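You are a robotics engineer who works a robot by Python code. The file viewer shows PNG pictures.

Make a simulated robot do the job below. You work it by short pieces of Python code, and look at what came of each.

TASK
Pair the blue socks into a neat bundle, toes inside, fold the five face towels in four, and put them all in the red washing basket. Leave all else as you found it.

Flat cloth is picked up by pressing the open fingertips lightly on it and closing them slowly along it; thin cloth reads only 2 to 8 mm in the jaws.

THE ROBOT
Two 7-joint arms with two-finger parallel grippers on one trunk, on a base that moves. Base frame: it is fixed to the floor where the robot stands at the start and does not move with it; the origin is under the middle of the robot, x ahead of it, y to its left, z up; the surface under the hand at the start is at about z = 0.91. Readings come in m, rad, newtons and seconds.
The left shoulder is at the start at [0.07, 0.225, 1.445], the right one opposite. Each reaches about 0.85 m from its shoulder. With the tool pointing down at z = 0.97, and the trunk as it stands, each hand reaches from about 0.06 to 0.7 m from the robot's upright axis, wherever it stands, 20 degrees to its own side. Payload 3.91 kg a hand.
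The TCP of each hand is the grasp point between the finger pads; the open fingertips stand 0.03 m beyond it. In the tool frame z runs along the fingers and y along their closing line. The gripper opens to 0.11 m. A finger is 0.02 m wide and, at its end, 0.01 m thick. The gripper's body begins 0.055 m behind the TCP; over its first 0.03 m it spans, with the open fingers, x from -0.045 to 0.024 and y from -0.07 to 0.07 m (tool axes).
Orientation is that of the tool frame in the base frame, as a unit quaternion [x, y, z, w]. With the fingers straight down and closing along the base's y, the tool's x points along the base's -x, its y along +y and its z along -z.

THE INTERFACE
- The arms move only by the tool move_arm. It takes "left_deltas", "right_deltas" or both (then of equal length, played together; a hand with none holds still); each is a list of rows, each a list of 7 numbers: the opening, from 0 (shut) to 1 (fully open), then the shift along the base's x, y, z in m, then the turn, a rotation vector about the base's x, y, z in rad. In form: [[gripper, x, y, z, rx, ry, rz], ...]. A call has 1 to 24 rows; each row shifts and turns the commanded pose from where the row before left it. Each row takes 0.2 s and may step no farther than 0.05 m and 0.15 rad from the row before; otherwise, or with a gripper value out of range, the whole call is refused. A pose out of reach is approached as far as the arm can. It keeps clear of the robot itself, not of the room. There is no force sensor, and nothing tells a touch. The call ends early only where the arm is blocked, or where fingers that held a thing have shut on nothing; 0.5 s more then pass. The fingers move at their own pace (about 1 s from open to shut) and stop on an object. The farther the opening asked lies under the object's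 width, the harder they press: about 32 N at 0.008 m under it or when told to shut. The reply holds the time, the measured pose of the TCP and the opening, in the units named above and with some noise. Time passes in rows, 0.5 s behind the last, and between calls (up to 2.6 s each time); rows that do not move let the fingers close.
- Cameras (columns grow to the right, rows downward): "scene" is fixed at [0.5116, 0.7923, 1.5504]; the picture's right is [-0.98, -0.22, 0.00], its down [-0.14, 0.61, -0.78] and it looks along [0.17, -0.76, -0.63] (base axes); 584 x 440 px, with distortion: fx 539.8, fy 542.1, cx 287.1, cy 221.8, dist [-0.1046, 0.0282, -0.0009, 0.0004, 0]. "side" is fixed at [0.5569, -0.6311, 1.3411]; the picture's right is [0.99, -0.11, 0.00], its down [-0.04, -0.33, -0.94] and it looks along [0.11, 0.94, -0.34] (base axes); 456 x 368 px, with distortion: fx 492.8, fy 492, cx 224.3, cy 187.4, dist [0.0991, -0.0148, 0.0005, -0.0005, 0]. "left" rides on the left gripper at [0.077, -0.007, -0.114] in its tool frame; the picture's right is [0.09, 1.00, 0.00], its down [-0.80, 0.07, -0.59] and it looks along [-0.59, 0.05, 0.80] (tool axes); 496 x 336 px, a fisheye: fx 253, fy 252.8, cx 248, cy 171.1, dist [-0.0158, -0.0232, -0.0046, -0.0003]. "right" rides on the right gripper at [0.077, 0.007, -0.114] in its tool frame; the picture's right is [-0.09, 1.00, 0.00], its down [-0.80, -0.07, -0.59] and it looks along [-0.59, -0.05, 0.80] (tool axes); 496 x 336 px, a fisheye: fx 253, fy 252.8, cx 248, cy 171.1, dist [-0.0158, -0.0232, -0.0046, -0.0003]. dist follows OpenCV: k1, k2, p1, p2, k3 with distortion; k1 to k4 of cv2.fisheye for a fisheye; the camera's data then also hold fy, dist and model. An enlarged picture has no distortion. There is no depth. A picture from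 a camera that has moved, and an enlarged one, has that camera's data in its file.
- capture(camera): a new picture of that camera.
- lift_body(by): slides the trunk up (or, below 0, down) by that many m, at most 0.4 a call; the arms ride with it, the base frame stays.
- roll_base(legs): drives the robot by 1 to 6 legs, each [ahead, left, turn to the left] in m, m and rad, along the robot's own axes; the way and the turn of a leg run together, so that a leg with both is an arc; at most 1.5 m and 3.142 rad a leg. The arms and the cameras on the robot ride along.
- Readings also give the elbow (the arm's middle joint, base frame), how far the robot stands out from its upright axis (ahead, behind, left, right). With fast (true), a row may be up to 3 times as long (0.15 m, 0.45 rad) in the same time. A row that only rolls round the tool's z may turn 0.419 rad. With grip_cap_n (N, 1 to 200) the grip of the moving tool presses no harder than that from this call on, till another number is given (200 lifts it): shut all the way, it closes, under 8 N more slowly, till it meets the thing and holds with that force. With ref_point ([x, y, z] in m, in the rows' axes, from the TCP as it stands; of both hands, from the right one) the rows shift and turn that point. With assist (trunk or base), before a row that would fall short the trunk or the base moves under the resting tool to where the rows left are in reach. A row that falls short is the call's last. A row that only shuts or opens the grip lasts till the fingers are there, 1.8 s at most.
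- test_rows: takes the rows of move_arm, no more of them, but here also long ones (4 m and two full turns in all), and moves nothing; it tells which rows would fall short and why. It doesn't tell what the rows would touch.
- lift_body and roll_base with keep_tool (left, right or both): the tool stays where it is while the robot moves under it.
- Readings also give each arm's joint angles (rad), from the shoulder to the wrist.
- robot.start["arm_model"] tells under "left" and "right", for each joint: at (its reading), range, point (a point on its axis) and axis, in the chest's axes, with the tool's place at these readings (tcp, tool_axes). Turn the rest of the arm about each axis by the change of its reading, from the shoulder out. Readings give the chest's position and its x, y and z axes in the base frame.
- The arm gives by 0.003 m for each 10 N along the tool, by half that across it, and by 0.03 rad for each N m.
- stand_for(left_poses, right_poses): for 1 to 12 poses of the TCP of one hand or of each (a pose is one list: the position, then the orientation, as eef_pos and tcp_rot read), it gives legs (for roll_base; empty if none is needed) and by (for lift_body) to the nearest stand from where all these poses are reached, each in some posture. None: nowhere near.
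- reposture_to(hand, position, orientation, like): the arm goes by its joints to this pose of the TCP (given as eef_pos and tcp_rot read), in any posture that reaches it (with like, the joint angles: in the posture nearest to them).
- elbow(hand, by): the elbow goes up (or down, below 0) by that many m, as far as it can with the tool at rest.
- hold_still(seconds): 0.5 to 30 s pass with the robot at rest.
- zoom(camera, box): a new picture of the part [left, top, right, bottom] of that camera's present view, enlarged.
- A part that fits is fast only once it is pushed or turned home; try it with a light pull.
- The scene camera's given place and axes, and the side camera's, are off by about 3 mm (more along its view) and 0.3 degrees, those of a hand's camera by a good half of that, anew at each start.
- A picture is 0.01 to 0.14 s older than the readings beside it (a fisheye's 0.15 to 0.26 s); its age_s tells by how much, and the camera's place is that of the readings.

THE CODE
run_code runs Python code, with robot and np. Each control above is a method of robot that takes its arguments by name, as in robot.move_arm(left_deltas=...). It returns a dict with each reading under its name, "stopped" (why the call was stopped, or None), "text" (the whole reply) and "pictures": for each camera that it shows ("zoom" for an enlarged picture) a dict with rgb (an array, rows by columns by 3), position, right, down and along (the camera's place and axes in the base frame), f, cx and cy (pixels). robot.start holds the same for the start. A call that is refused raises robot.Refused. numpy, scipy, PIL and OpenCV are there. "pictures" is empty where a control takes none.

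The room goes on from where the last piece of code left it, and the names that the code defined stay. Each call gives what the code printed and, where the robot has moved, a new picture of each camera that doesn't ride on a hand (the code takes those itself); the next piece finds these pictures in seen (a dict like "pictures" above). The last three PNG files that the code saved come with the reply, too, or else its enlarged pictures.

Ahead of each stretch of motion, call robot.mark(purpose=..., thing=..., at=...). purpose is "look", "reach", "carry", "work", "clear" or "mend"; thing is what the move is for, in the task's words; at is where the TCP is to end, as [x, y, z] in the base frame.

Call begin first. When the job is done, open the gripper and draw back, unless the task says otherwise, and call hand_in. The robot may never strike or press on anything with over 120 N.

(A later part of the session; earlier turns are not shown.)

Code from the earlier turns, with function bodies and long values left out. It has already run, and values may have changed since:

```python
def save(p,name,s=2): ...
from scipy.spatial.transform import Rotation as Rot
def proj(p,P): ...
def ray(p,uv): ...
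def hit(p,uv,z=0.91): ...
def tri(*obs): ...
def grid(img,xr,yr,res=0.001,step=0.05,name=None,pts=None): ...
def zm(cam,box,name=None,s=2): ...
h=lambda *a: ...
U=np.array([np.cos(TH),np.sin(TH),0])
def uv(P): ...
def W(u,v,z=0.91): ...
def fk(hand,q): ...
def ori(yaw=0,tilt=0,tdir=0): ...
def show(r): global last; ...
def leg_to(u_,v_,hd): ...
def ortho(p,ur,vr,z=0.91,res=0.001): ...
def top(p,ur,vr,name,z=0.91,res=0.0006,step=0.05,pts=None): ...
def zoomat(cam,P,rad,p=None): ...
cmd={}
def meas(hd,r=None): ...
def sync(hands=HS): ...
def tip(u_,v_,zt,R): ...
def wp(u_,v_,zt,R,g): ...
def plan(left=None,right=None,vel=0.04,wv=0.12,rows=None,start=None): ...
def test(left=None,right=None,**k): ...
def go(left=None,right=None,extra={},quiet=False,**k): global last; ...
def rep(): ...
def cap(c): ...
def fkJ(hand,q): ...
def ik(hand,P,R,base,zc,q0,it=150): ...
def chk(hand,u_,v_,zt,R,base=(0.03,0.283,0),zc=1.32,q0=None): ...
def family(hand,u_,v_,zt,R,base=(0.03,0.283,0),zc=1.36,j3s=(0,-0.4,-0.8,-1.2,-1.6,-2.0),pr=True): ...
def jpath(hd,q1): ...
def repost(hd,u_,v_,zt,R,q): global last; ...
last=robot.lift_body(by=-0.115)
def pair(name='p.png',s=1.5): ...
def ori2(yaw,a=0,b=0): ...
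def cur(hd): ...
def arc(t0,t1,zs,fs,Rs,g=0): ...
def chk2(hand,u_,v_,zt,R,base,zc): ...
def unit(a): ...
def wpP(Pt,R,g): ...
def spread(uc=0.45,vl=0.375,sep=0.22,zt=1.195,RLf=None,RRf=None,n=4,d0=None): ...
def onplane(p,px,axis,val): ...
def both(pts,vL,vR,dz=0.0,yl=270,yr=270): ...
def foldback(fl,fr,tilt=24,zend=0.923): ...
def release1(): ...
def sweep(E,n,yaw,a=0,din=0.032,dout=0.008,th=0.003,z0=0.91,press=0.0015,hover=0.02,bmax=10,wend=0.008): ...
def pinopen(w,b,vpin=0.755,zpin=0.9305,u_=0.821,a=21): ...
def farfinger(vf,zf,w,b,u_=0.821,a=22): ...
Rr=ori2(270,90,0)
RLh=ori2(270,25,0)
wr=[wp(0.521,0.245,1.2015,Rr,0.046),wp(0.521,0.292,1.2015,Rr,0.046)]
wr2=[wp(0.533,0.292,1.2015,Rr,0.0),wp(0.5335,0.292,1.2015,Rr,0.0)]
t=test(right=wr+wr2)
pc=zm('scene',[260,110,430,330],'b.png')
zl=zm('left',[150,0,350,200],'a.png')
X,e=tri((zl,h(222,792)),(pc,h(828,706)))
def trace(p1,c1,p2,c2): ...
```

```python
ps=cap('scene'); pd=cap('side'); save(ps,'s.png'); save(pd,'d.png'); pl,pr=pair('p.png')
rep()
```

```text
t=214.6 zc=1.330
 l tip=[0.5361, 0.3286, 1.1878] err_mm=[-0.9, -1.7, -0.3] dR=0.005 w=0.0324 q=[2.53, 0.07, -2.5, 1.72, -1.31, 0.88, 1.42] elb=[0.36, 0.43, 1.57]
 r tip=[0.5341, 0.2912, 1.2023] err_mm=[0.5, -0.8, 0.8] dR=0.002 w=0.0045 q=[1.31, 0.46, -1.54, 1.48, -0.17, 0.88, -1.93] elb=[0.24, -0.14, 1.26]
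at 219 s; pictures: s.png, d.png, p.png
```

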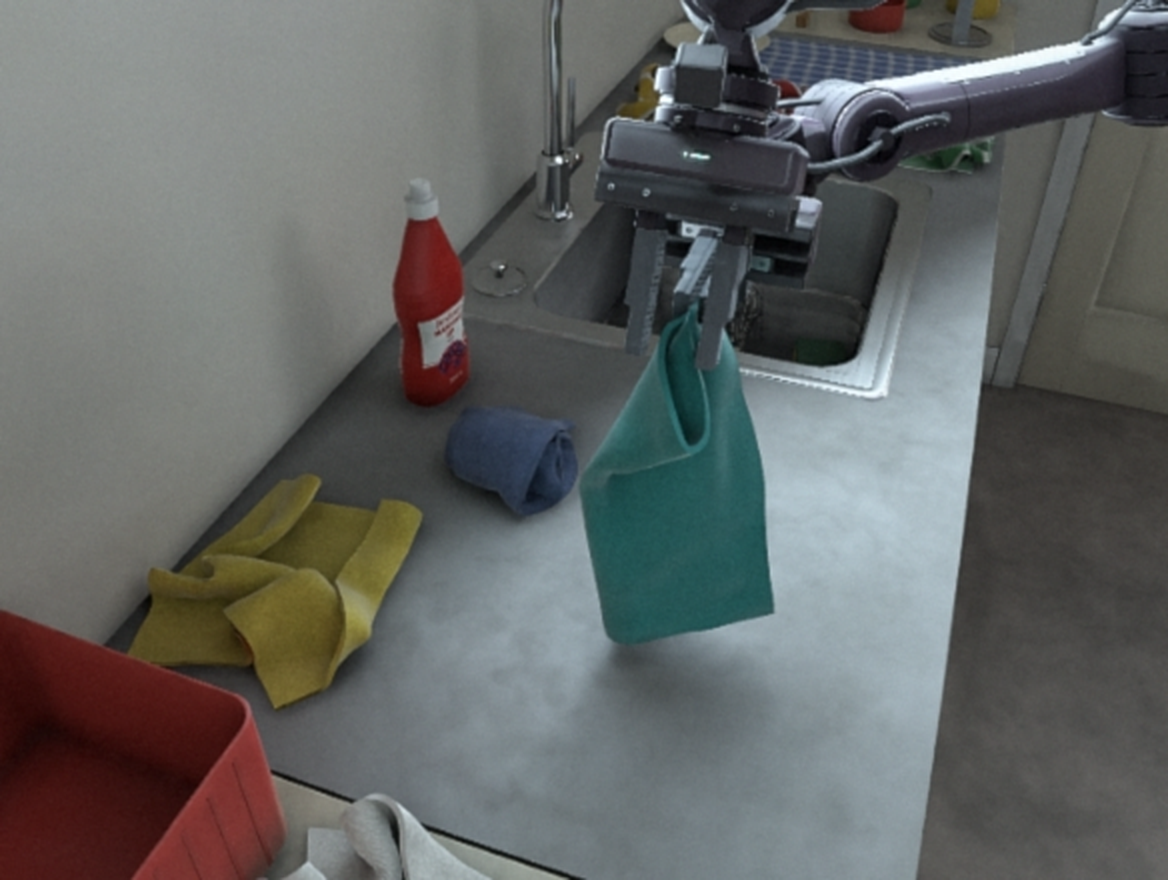

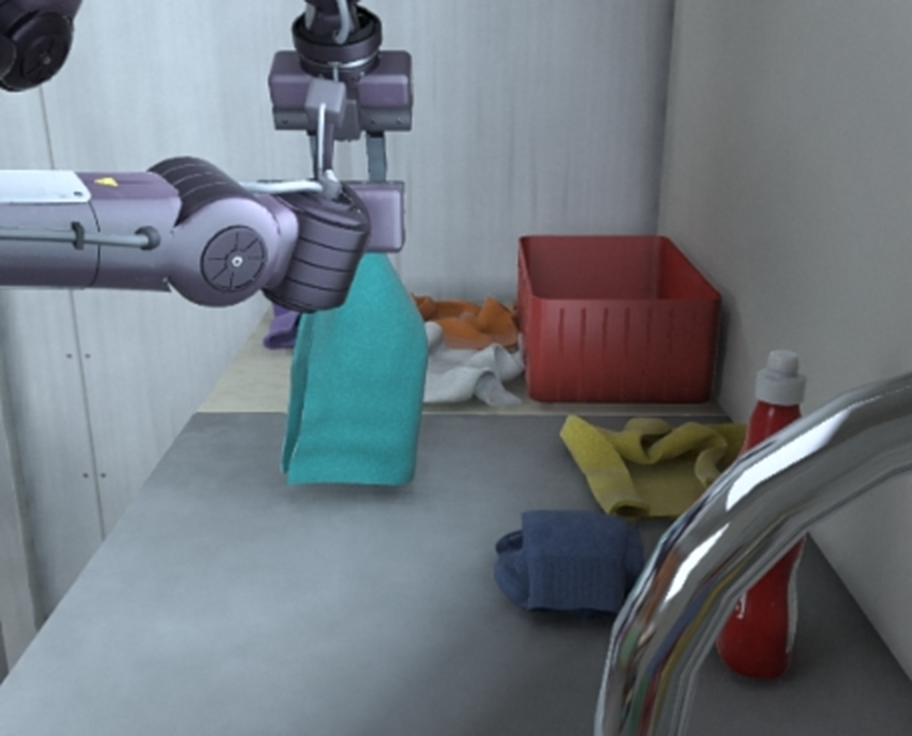

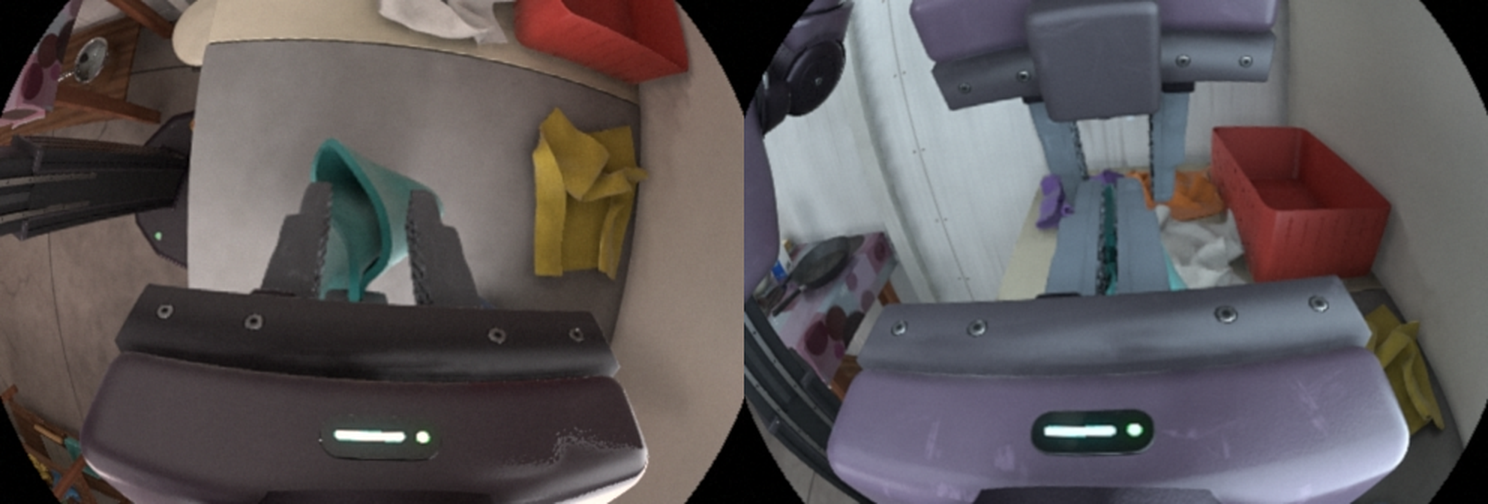

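```python
zs=zm('scene',[270,130,410,330],'zs.png'); zl=zm('left',[170,70,320,215],'zl.png'); zd=zm('side',[110,100,250,260],'zd.png')
print(zs['rgb'].shape,zl['rgb'].shape,zd['rgb'].shape)
```

```text
(443, 584, 3) (496, 496, 3) (373, 456, 3)
at 223 s; pictures: zs.png, zl.png, zd.png
```

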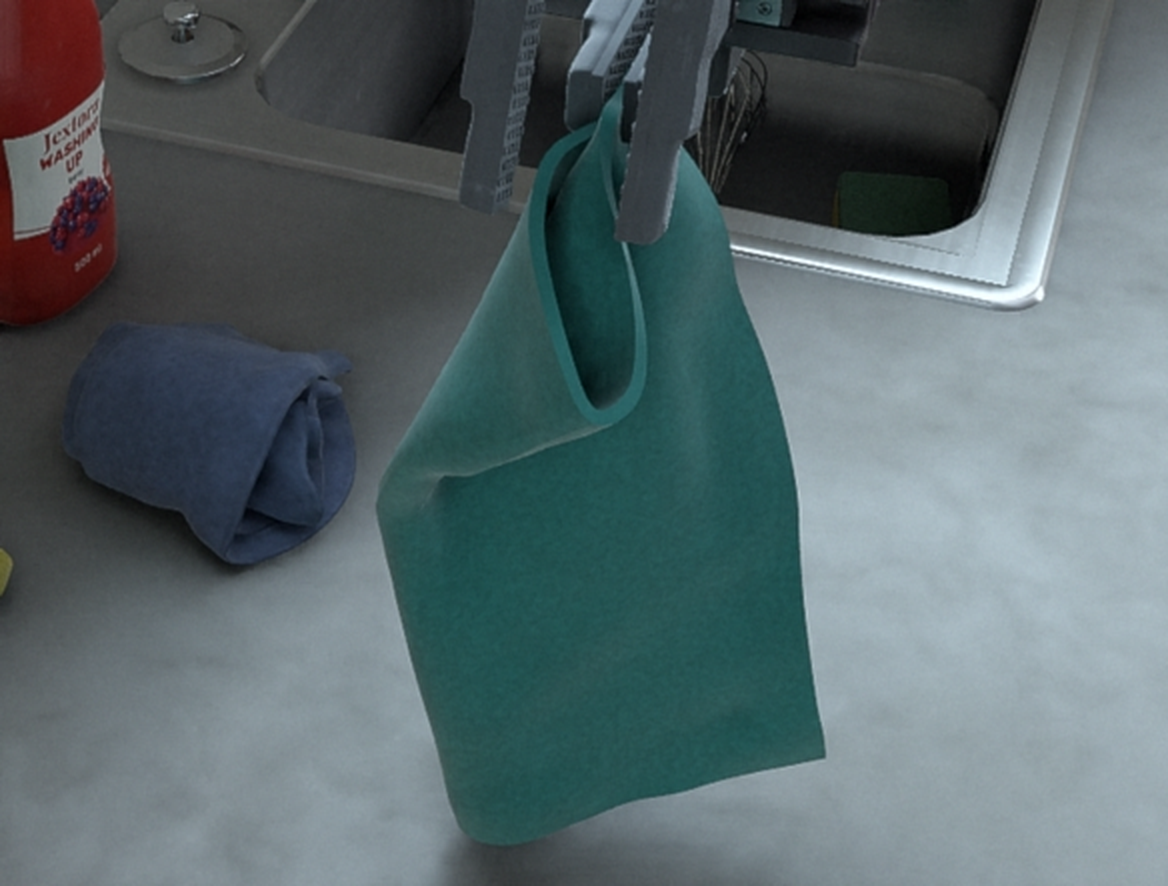

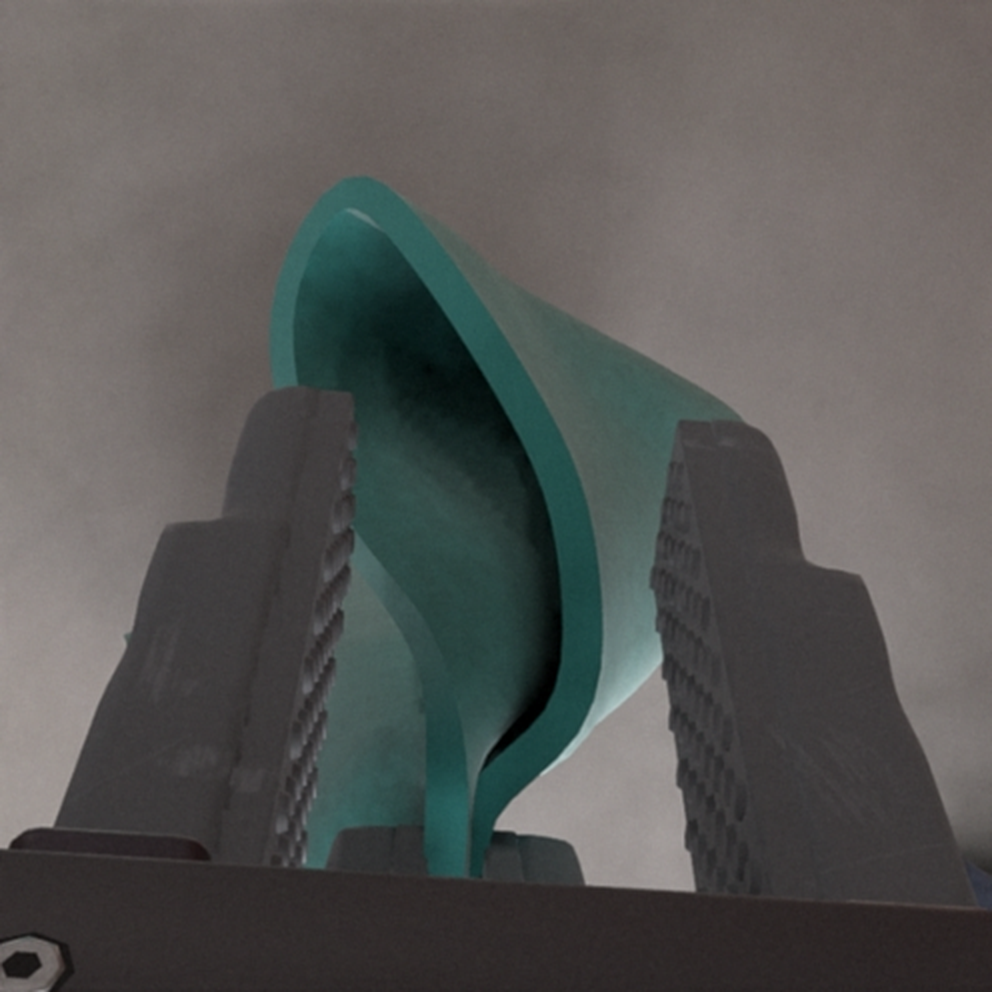

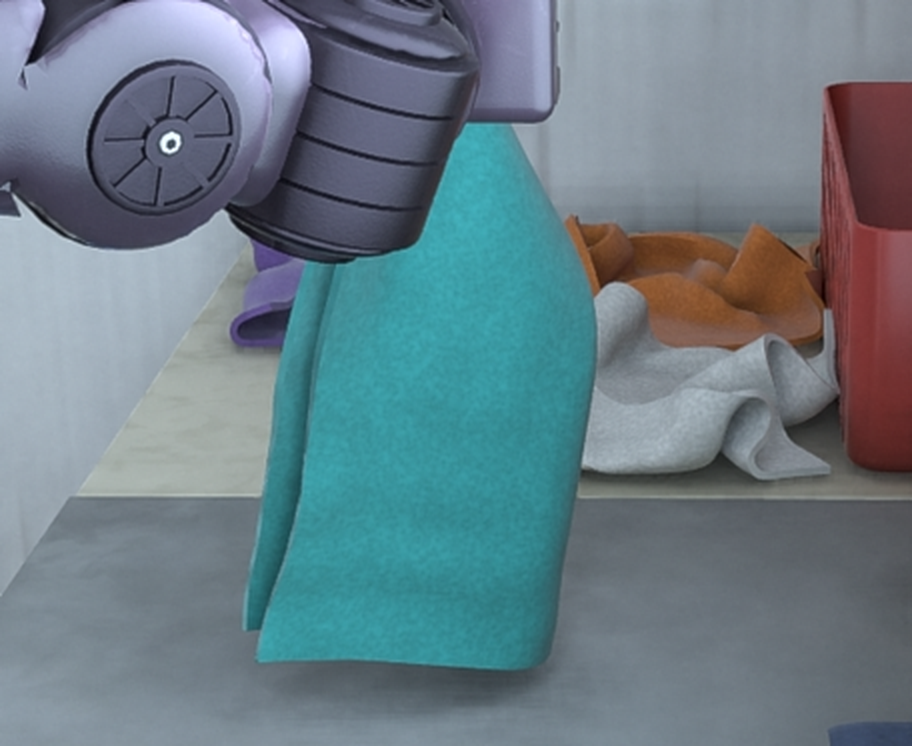

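```python
def T(*o):
    X,e=tri(*o); print(np.round(uv(X),4),np.round(np.array(e)*1000,1)); return uv(X)
print('loop end'); T((zs,h(600,418)),(zl,h(360,190)))
print('bottom open corner'); T((zs,h(825,757)),(zd,h(247,630)))
print('bottom crease'); T((zs,h(490,843)),(zd,h(540,665)))
print('kink'); T((zs,h(380,500)),(zd,h(595,320)))
```

```text
loop end
[0.515 0.36  1.147] [0.1 0.1]
bottom open corner
[0.452 0.273 0.949] [5.8 5.8]
bottom crease
[0.561 0.315 0.912] [10.5 10.5]
kink
[0.594 0.321 1.063] [2.8 2.8]
at 223 s; pictures: none, as the robot has not moved
```

```python
np.set_printoptions(precision=4,suppress=True)
print('+u layer')
trace(zs,[(585,135),(550,160),(537,200),(540,260),(555,320),(578,385),(600,418)],zl,[(480,860),(490,790),(540,745),(575,690),(582,600),(570,500),(535,410),(480,320),(420,235),(360,190)])
print('-u layer')
trace(zs,[(618,100),(607,140),(610,190),(625,250),(638,310),(640,370),(625,405)],zl,[(447,870),(445,720),(420,630),(370,550),(320,470),(283,380),(285,300),(310,225),(360,190)])
```

```text
+u layer
(585, 135) [0.5394 0.2984 1.1942] 0.0
(550, 160) [0.5439 0.3167 1.1961] 0.0004
(537, 200) [0.5436 0.3255 1.1886] 0.0014
(540, 260) [0.5472 0.3095 1.1573] 0.0
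(555, 320) [0.5338 0.3414 1.1619] 0.0001
(578, 385) [0.523  0.3549 1.1522] 0.0001
(600, 418) [0.5153 0.3598 1.1467] 0.0001
-u layer
(618, 100) [0.5201 0.3482 1.2384] 0.0
(607, 140) [0.5211 0.3506 1.2279] 0.0004
(610, 190) [0.5194 0.3519 1.2141] 0.0
(625, 250) [0.522  0.3141 1.1698] 0.0
(638, 310) [0.5103 0.3472 1.1752] 0.0
(640, 370) [0.508  0.3477 1.156 ] 0.0001
(625, 405) [0.5097 0.3553 1.1493] 0.0
at 223 s; pictures: none, as the robot has not moved
```

```python
Rg=ori2(283,-19,0)
wl=[wp(0.531,0.334,1.19,ori2(280,-8,0),0.064),wp(0.533,0.320,1.153,Rg,0.064)]
t=test(left=wl,rows=[3,2])
if 'every row' in t['text']:
    robot.mark(purpose='mend',thing='teal face towel',at=wl[-1][0].tolist())
    go(left=wl,rows=[3,2])
    zs=zm('scene',[270,130,410,330],'zs.png'); pl,pr=pair('p.png')
```

```text
N 7 every row is in reach
t=227.8 zc=1.331
 l tip=[0.5324, 0.3206, 1.1522] err_mm=[-0.8, 0.5, -0.8] dR=0.007 w=0.0627 q=[2.38, 1.04, -2.16, 2.13, -1.13, 0.36, 1.7] elb=[0.38, 0.68, 1.44]
 r tip=[0.5347, 0.2934, 1.2019] err_mm=[1.2, 1.4, 0.4] dR=0.002 w=0.0045 q=[1.31, 0.46, -1.54, 1.48, -0.17, 0.88, -1.93] elb=[0.24, -0.14, 1.26]
at 229 s; pictures: scene, side, zs.png, p.png
```

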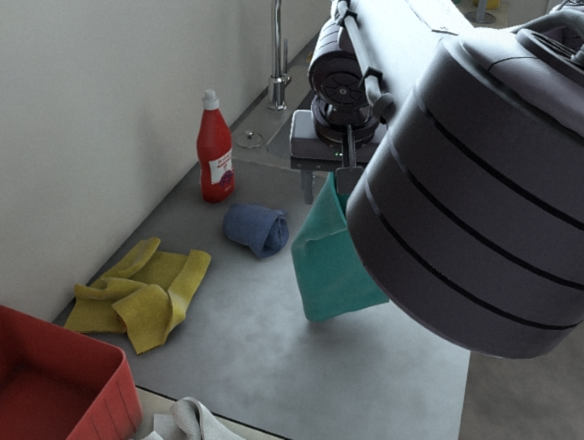

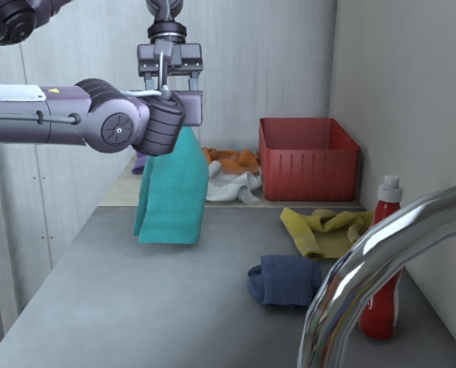

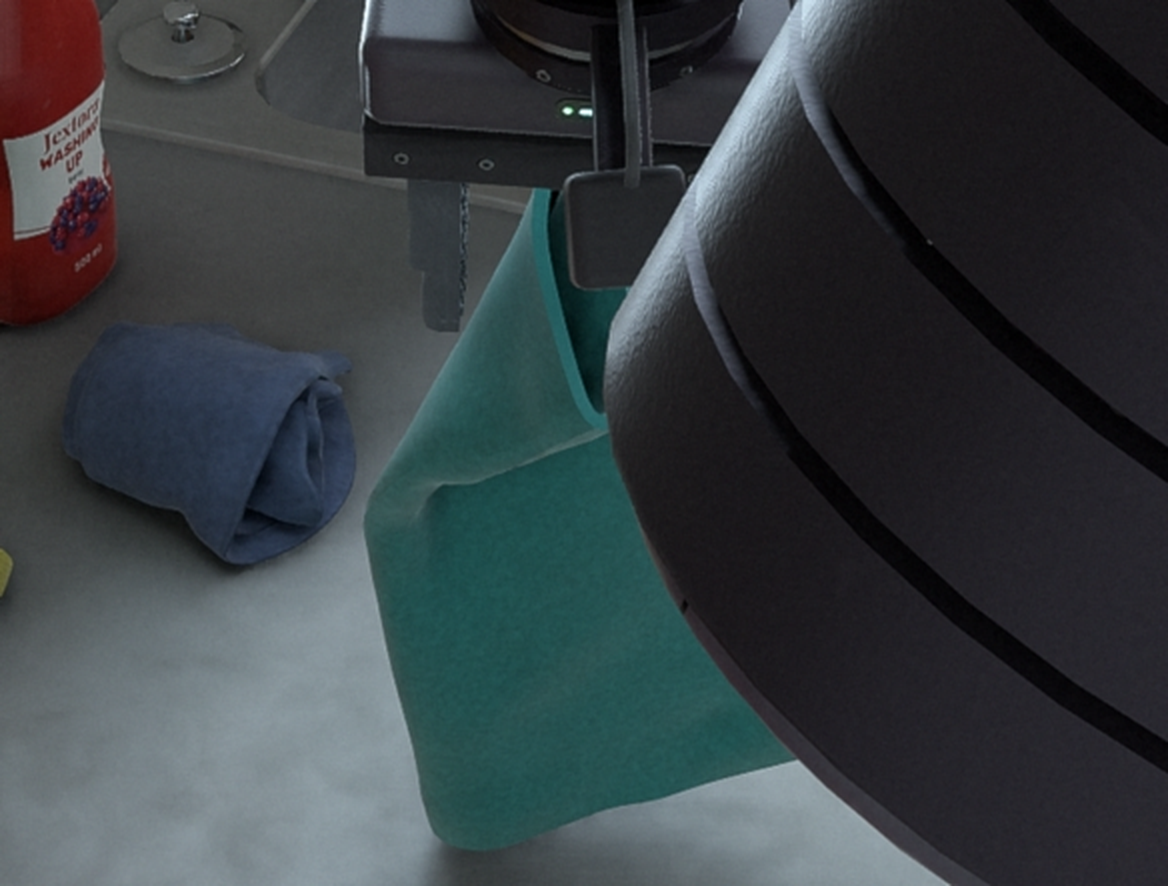

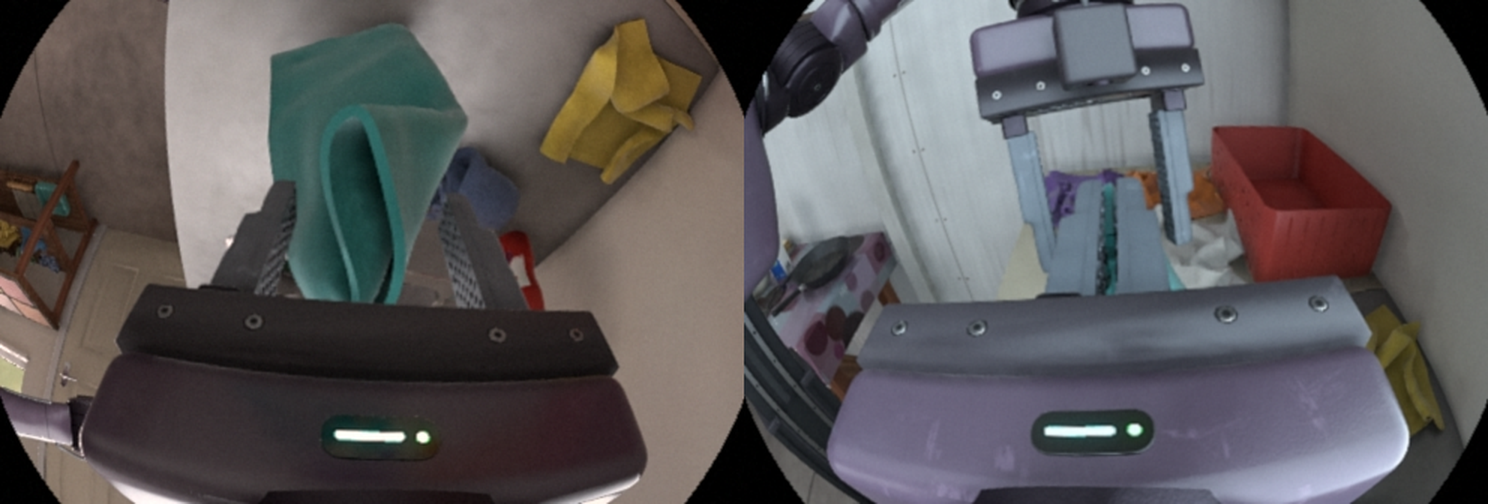

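```python
Rr=cmd['right'][1]; cr=cur('right')
robot.mark(purpose='mend',thing='teal face towel',at=wp(0.533,0.320,1.153,Rg,0)[0].tolist())
go(left=[wp(0.531,0.320,1.153,Rg,0.0),wp(0.5305,0.320,1.1535,Rg,0.0)],rows=[4,2])
assert 0.003<last['left_gripper_width']<0.012
wl=[wp(0.531,0.321,1.154,Rg,0.0),wp(0.535,0.335,1.175,ori2(275,-5,0),0),wp(0.58,0.39,1.24,ori2(232,15,0),0),wp(0.66,0.47,1.305,ori2(180,21,0),0)]
wr=[wp(cr[0],cr[1]-0.004,cr[2],Rr,0.04),wp(cr[0]-0.003,cr[1]-0.06,cr[2]-0.005,ori2(268,88,0),0.048),wp(0.52,0.17,1.13,ori2(265,80,0),0.048),wp(0.51,0.15,1.065,ori2(262,75,0),0.048)]
t=test(left=wl,right=wr,rows=[3,3,7,8])
if 'every row' in t['text']:
    robot.mark(purpose='carry',thing='teal face towel',at=wl[-1][0].tolist())
    go(left=wl,right=wr,rows=[3,3,7,8])
    pl,pr=pair('p.png')
```

```text
t=236.8 zc=1.331
 l tip=[0.5291, 0.3194, 1.1523] err_mm=[-1.5, -0.7, -1.2] dR=0.004 w=0.0075 q=[2.38, 1.04, -2.15, 2.14, -1.13, 0.36, 1.7] elb=[0.38, 0.68, 1.44]
 r tip=[0.5346, 0.2928, 1.2018] err_mm=[1.1, 0.8, 0.3] dR=0.002 w=0.0045 q=[1.31, 0.46, -1.54, 1.48, -0.17, 0.88, -1.93] elb=[0.24, -0.14, 1.26]
N 21 every row is in reach
t=242.5 zc=1.331
 l tip=[0.6591, 0.469, 1.3044] err_mm=[-1.0, -0.9, -0.6] dR=0.004 w=0.0072 q=[2.82, 0.83, -2.49, 1.7, -1.41, 0.43, -0.62] elb=[0.33, 0.66, 1.53]
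 r tip=[0.5104, 0.1508, 1.0658] err_mm=[0.4, 0.8, 0.7] dR=0.004 w=0.0486 q=[1.35, 0.74, -1.79, 1.52, -0.25, 0.88, -2.17] elb=[0.18, -0.19, 1.27]
at 243 s; pictures: scene, side, p.png
```

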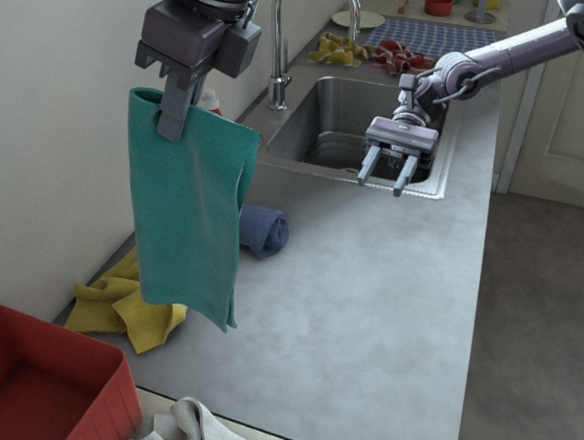

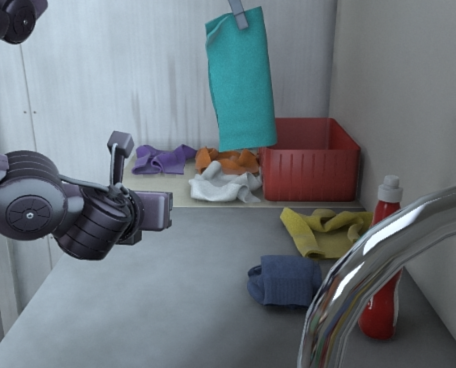

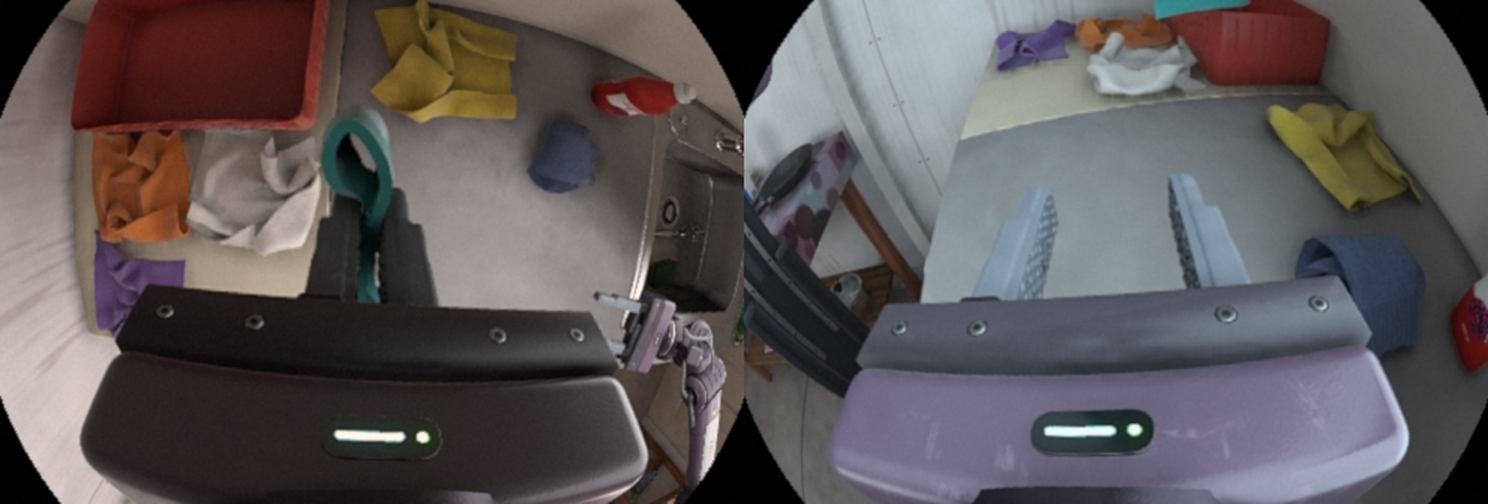

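```python
zs=zm('scene',[60,60,330,345],'zs.png'); zd=zm('side',[150,0,330,165],'zd.png'); zr=zm('right',[200,0,400,110],'zr.png')
```

```text
at 246 s; pictures: zs.png, zd.png, zr.png
```

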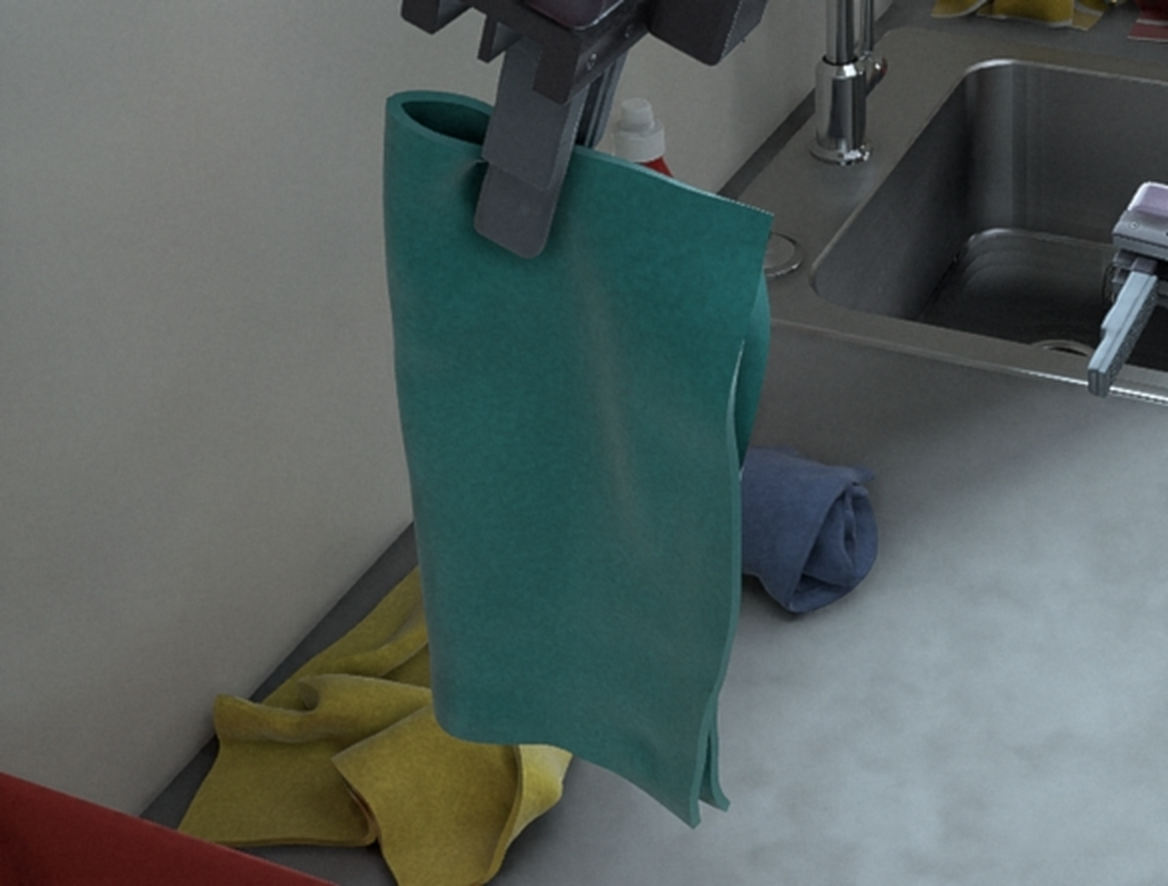

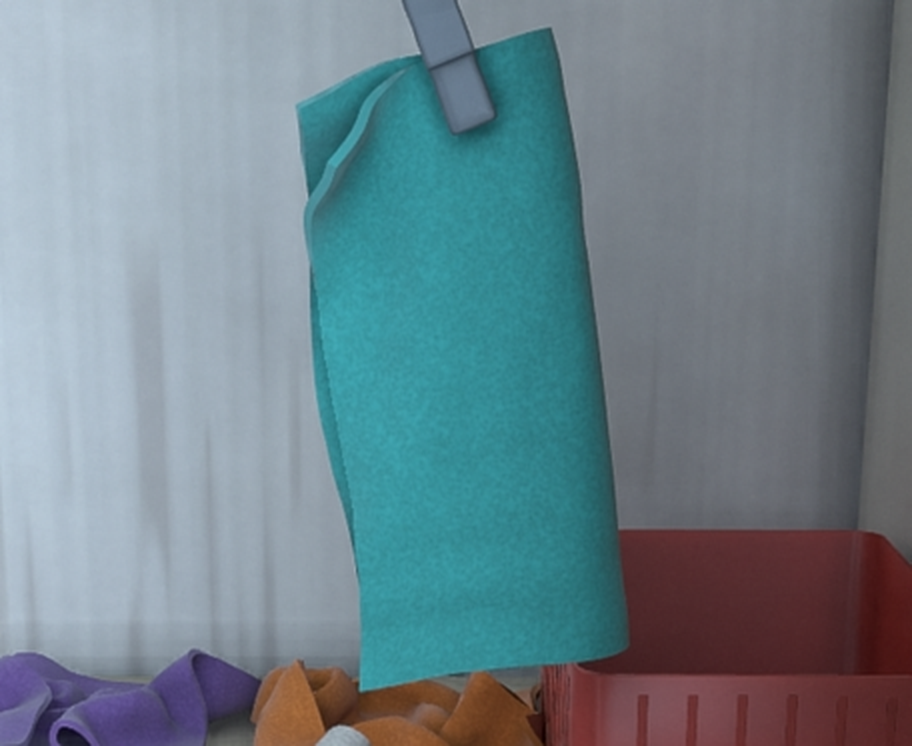

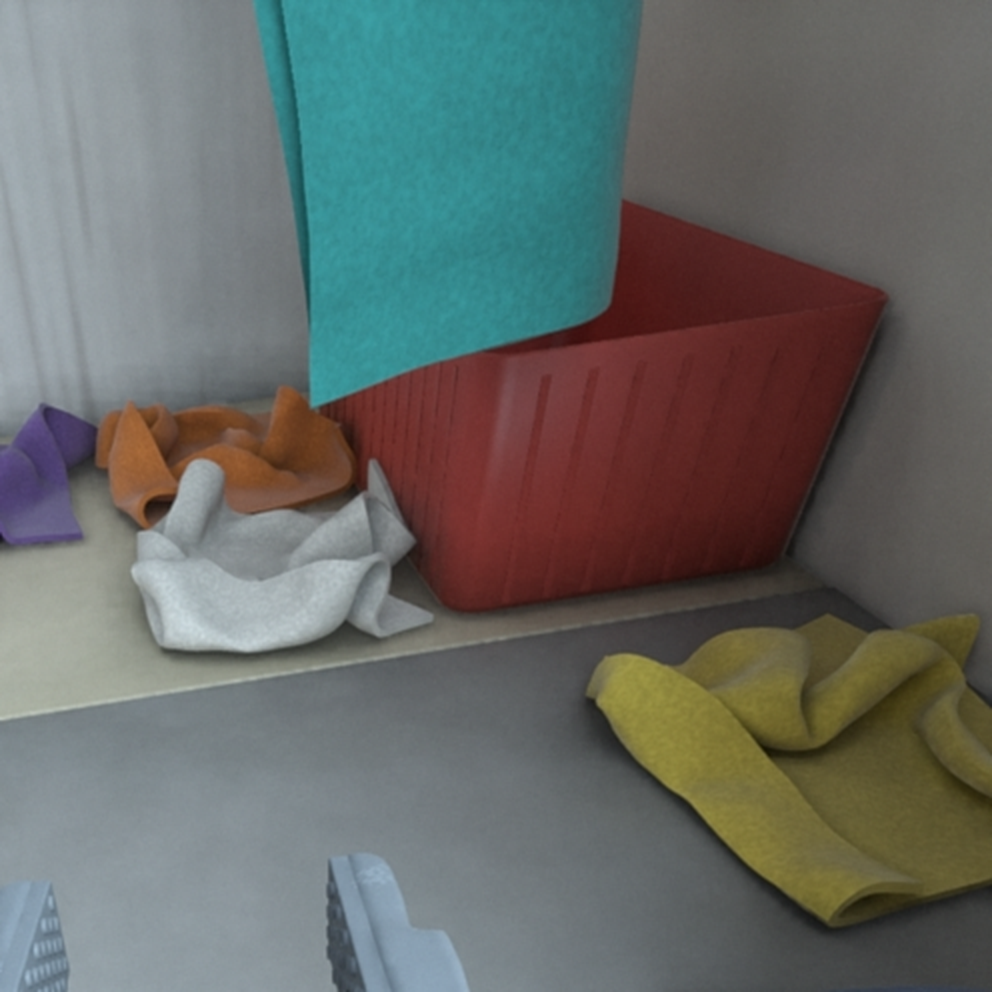

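```python
print('top crease'); T((zs,h(390,100)),(zd,h(552,28)))
print('top open'); T((zs,h(772,214)),(zd,h(297,104)))
print('bot open'); T((zs,h(727,810)),(zd,h(360,690)),(zr,h(311,406)))
print('bot crease'); T((zs,h(435,720)),(zd,h(628,648)),(zr,h(611,305)))
print('tip'); T((zs,h(508,247)),(zd,h(475,127)))
for a_ in (5,9,13,17):
  for P in ((0.83,0.70,1.16),(0.83,0.60,1.06),(0.83,0.685,0.935),(0.83,0.84,1.06)):
    w=[wp(0.8,0.62,1.3,ori2(180,18,0),0),wp(*P,ori2(180,a_,0),0)]
    out,_=plan(left=w); r=robot.test_rows(left_deltas=out['left'].tolist()); print(a_,P,r['text'][:110].replace('\n',' '))
```

```text
top crease
[0.6927 0.4806 1.3454] [2. 2.]
top open
[0.5834 0.4586 1.3159] [0.6 0.6]
bot open
[0.6089 0.4689 1.0535] [0.3 1.1 0.9]
bot crease
[0.7358 0.4754 1.0705] [4.4 1.5 3.4]
tip
[0.6597 0.483  1.3046] [2.1 2.1]
5 (0.83, 0.7, 1.16) left hand would fall short: row 6, 7, 8, 9, 10 (row 6: joint 3, 5 at its end (1 is at the shoulder); short by 
5 (0.83, 0.6, 1.06) left hand would fall short: row 7, 8 (row 7: joint 3, 5 at its end (1 is at the shoulder); short by 0.007 m an
5 (0.83, 0.685, 0.935) left hand would fall short: row 7, 8, 10, 19 (row 7: joint 3, 5 at its end (1 is at the shoulder); short by 0.
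5 (0.83, 0.84, 1.06) left hand would fall short: row 6, 7, 8, 9, 10, 11, 12, 14, 15 (row 6: joint 3, 5 at its end (1 is at the shou
9 (0.83, 0.7, 1.16) left hand would fall short: row 6, 7, 8, 9 (row 6: joint 3, 5 at its end (1 is at the shoulder); short by 0.01
9 (0.83, 0.6, 1.06) left hand would fall short: row 7 (row 7: joint 3, 5 at its end (1 is at the shoulder); short by 0.007 m and 0
9 (0.83, 0.685, 0.935) left hand would fall short: row 7, 9 (row 7: joint 3, 5 at its end (1 is at the shoulder); short by 0.005 m an
9 (0.83, 0.84, 1.06) left hand would fall short: row 6, 7, 8, 9, 10, 11, 12, 13, 14, 15 (row 6: joint 3, 5 at its end (1 is at the 
13 (0.83, 0.7, 1.16) left hand would fall short: row 6, 7 (row 6: joint 3, 5 at its end (1 is at the shoulder); short by 0.01 m and
13 (0.83, 0.6, 1.06) left hand would fall short: row 7 (row 7: joint 3, 5 at its end (1 is at the shoulder); short by 0.006 m and 0
13 (0.83, 0.685, 0.935) left hand would fall short: row 8 (row 8: joint 3, 5 at its end (1 is at the shoulder); short by 0.012 m and 0
13 (0.83, 0.84, 1.06) left hand would fall short: row 6, 7, 8, 10, 12, 14 (row 6: joint 3, 5 at its end (1 is at the shoulder); shor
17 (0.83, 0.7, 1.16) left hand would fall short: row 6 (row 6: joint 3, 5 at its end (1 is at the shoulder); short by 0.01 m and 0.
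17 (0.83, 0.6, 1.06) every row is in reach
17 (0.83, 0.685, 0.935) left hand would fall short: row 8 (row 8: joint 3, 5 at its end (1 is at the shoulder); short by 0.012 m and 0
17 (0.83, 0.84, 1.06) left hand would fall short: row 7, 9, 14 (row 7: joint 3, 5 at its end (1 is at the shoulder); short by 0.027
at 246 s; pictures: scene, side
```

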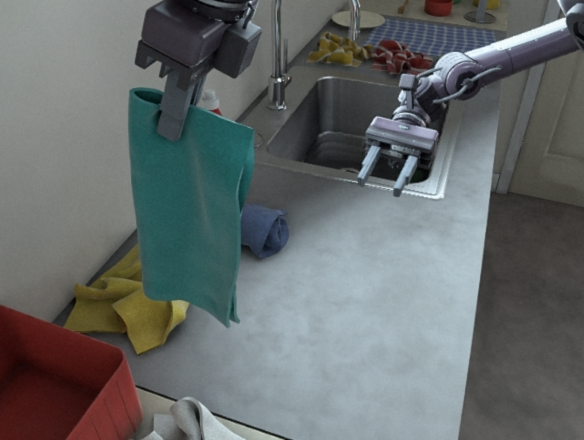

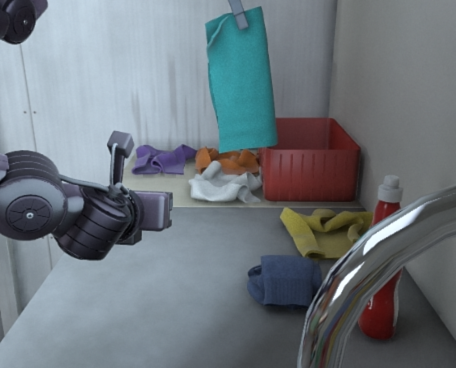

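```python
def oriB(psi=0,a=21,th=0):
    "left hand in basket: lean a toward +u, then th toward -v (about U), then psi about z"
    return Rot.from_euler('z',psi,degrees=True).as_matrix()@Rot.from_rotvec(-U*np.radians(th)).as_matrix()@ori2(180,a,0)
print(uv(oriB(0,21,20)[:,2]))
zf=0.914; ve=0.703
lay=[wp(0.745,0.56,1.315,oriB(3,25,0),0),wp(0.797,0.68,1.30,oriB(6,27,0),0),wp(0.803,ve+0.014,zf+0.29,oriB(8,23,0),0),wp(0.805,ve,zf+0.245,oriB(8,21,0),0),wp(0.807,ve-0.04,zf+0.21,oriB(8,20,-4),0),wp(0.812,ve-0.11,zf+0.145,oriB(8,19,-6),0)]
fb=[wp(0.818,ve-0.105,zf+0.115,oriB(2,19,6),0),wp(0.824,ve-0.07,zf+0.075,oriB(-6,20,16),0),wp(0.828,ve-0.03,zf+0.022,oriB(-12,21,22),0)]
t=test(left=lay,vel=[0.04,0.04,0.035,0.025,0.025,0.025])
t=test(left=lay+fb)
```

```text
[ 0.3584 -0.3193 -0.8773]
N 18 every row is in reach
N 20 left hand would fall short: row 20 (row 20: the arm is stretched; short by 0.018 m and 0.035 rad; the last pose is in reach with the trunk moved by -0.1 m; with assist the robot looks for a place from which the rows are in reach)
at 246 s; pictures: scene, side
```

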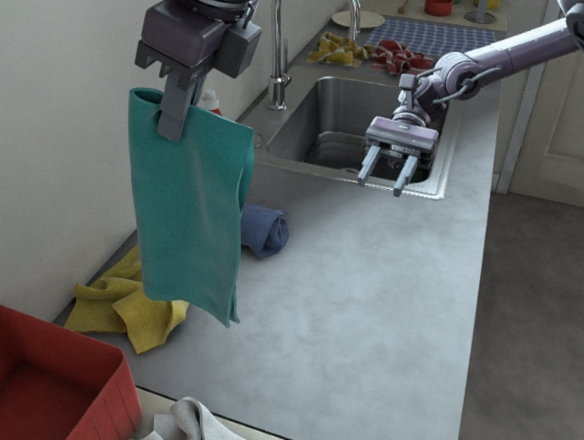

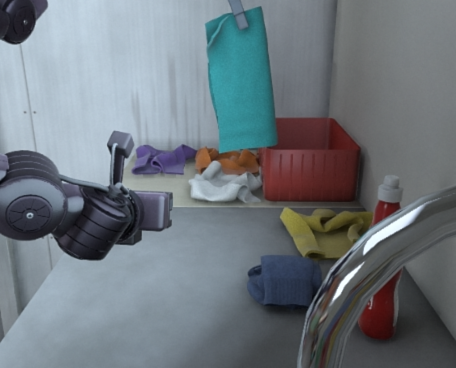

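```python
for psi,a_,th,u_ in ((-12,21,14,0.826),(-10,22,14,0.824),(-10,22,10,0.824),(-10,23,16,0.824),(-10,21,8,0.826),(-8,22,18,0.822)):
    fb=[wp(0.818,ve-0.105,zf+0.115,oriB(2,19,4),0),wp(0.822,ve-0.07,zf+0.075,oriB(-5,20,th*0.7),0),wp(u_,ve-0.03,zf+0.022,oriB(psi,a_,th),0),wp(u_,ve-0.02,zf+0.028,oriB(psi,a_,th),0)]
    print(psi,a_,th,u_,end=' '); t=test(left=lay+fb)
```

```text
-12 21 14 0.826 N 20 every row is in reach
-10 22 14 0.824 N 20 every row is in reach
-10 22 10 0.824 N 20 every row is in reach
-10 23 16 0.824 N 20 every row is in reach
-10 21 8 0.826 N 20 every row is in reach
-8 22 18 0.822 N 20 every row is in reach
at 246 s; pictures: scene, side
```

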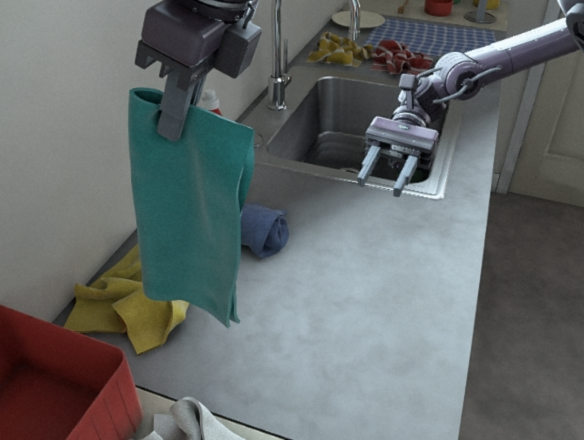

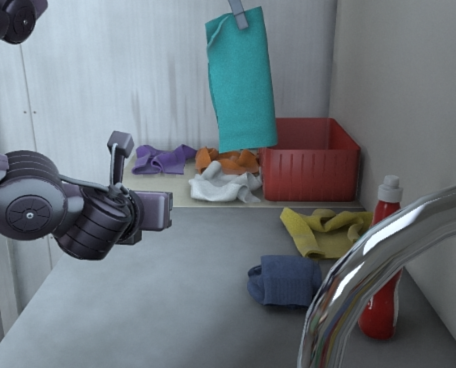

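```python
robot.mark(purpose='carry',thing='teal face towel',at=lay[-1][0].tolist())
go(left=lay,rows=[4,5,4,3,3,4])
pl=cap('left'); save(pl,'l.png'); zs=zm('scene',[0,200,240,440],'zs.png')
```

```text
t=251.7 zc=1.330
 l tip=[0.8116, 0.5914, 1.0583] err_mm=[-0.4, -1.4, -0.7] dR=0.008 w=0.0072 q=[1.91, 0.89, -2.22, 1.02, -1.13, 0.11, -0.94] elb=[0.44, 0.63, 1.39]
 r tip=[0.5105, 0.1505, 1.0654] err_mm=[0.6, 0.4, 0.3] dR=0.004 w=0.0486 q=[1.35, 0.75, -1.79, 1.52, -0.25, 0.88, -2.17] elb=[0.18, -0.19, 1.27]
at 252 s; pictures: scene, side, l.png, zs.png
```

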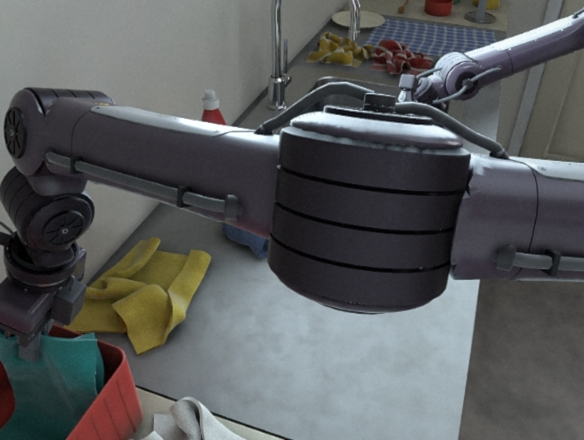

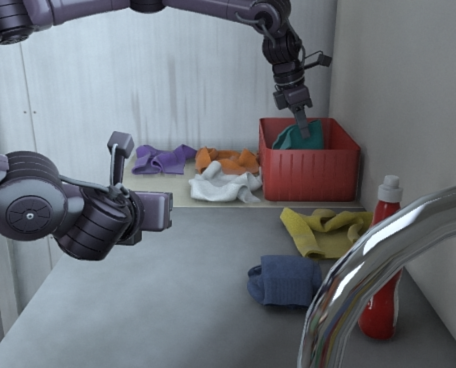

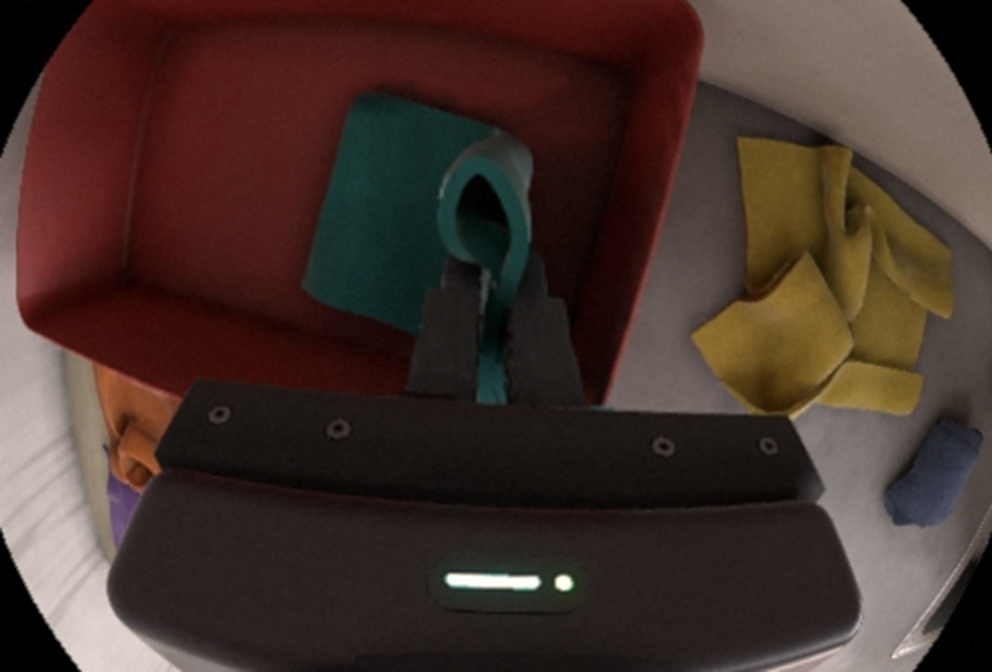

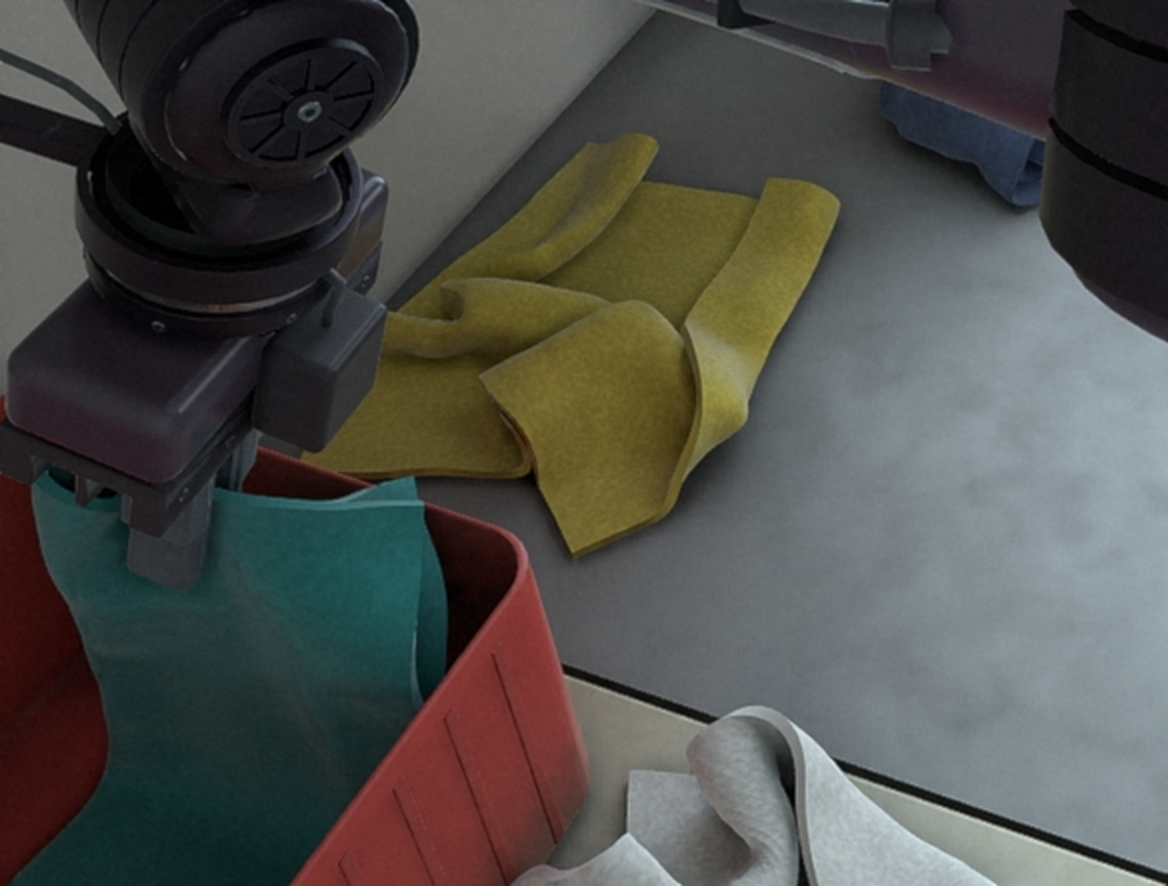

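```python
for q in ((304,286),(357,98),(375,92),(490,128),(415,330),(127,280),(160,35),(630,75)):
    print(q,uv(hit(pl,h(*q),0.918)))
top(pl,(0.70,0.95),(0.52,0.90),'t.png',z=0.918,res=0.0005)
```

```text
(304, 286) [0.7503 0.7166 0.918 ]
(357, 98) [0.8759 0.7031 0.918 ]
(375, 92) [0.8812 0.6922 0.918 ]
(490, 128) [0.8706 0.6176 0.918 ]
(415, 330) [0.7385 0.637  0.918 ]
(127, 280) [0.7226 0.8861 0.918 ]
(160, 35) [0.9232 0.8928 0.918 ]
(630, 75) [0.9243 0.5443 0.918 ]
at 252 s; pictures: t.png
```

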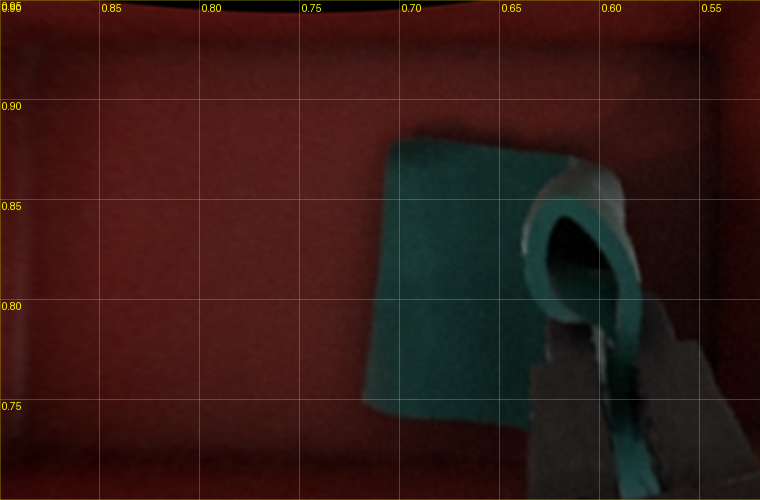

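```python
fb=[wp(0.815,0.600,zf+0.118,oriB(0,20,2),0),wp(0.820,0.636,zf+0.078,oriB(-8,21,8),0),wp(0.8235,0.679,zf+0.024,oriB(-14,22,11),0)]
t=test(left=fb,rows=[2,3,4])
if 'every row' in t['text']:
    robot.mark(purpose='work',thing='teal face towel',at=fb[-1][0].tolist())
    go(left=fb,rows=[2,3,4])
    pl=cap('left'); save(pl,'l.png'); zs=zm('scene',[0,280,160,440],'zs.png')
```

```text
N 9 every row is in reach
t=254.8 zc=1.330
 l tip=[0.823, 0.6778, 0.9373] err_mm=[-0.6, -1.1, -0.8] dR=0.005 w=0.0072 q=[1.39, 0.86, -2.19, 0.36, -0.59, 0.84, -1.38] elb=[0.45, 0.62, 1.28]
 r tip=[0.5105, 0.1505, 1.0654] err_mm=[0.6, 0.4, 0.3] dR=0.004 w=0.0486 q=[1.35, 0.75, -1.79, 1.52, -0.25, 0.89, -2.17] elb=[0.18, -0.19, 1.27]
at 255 s; pictures: scene, side, l.png, zs.png
```

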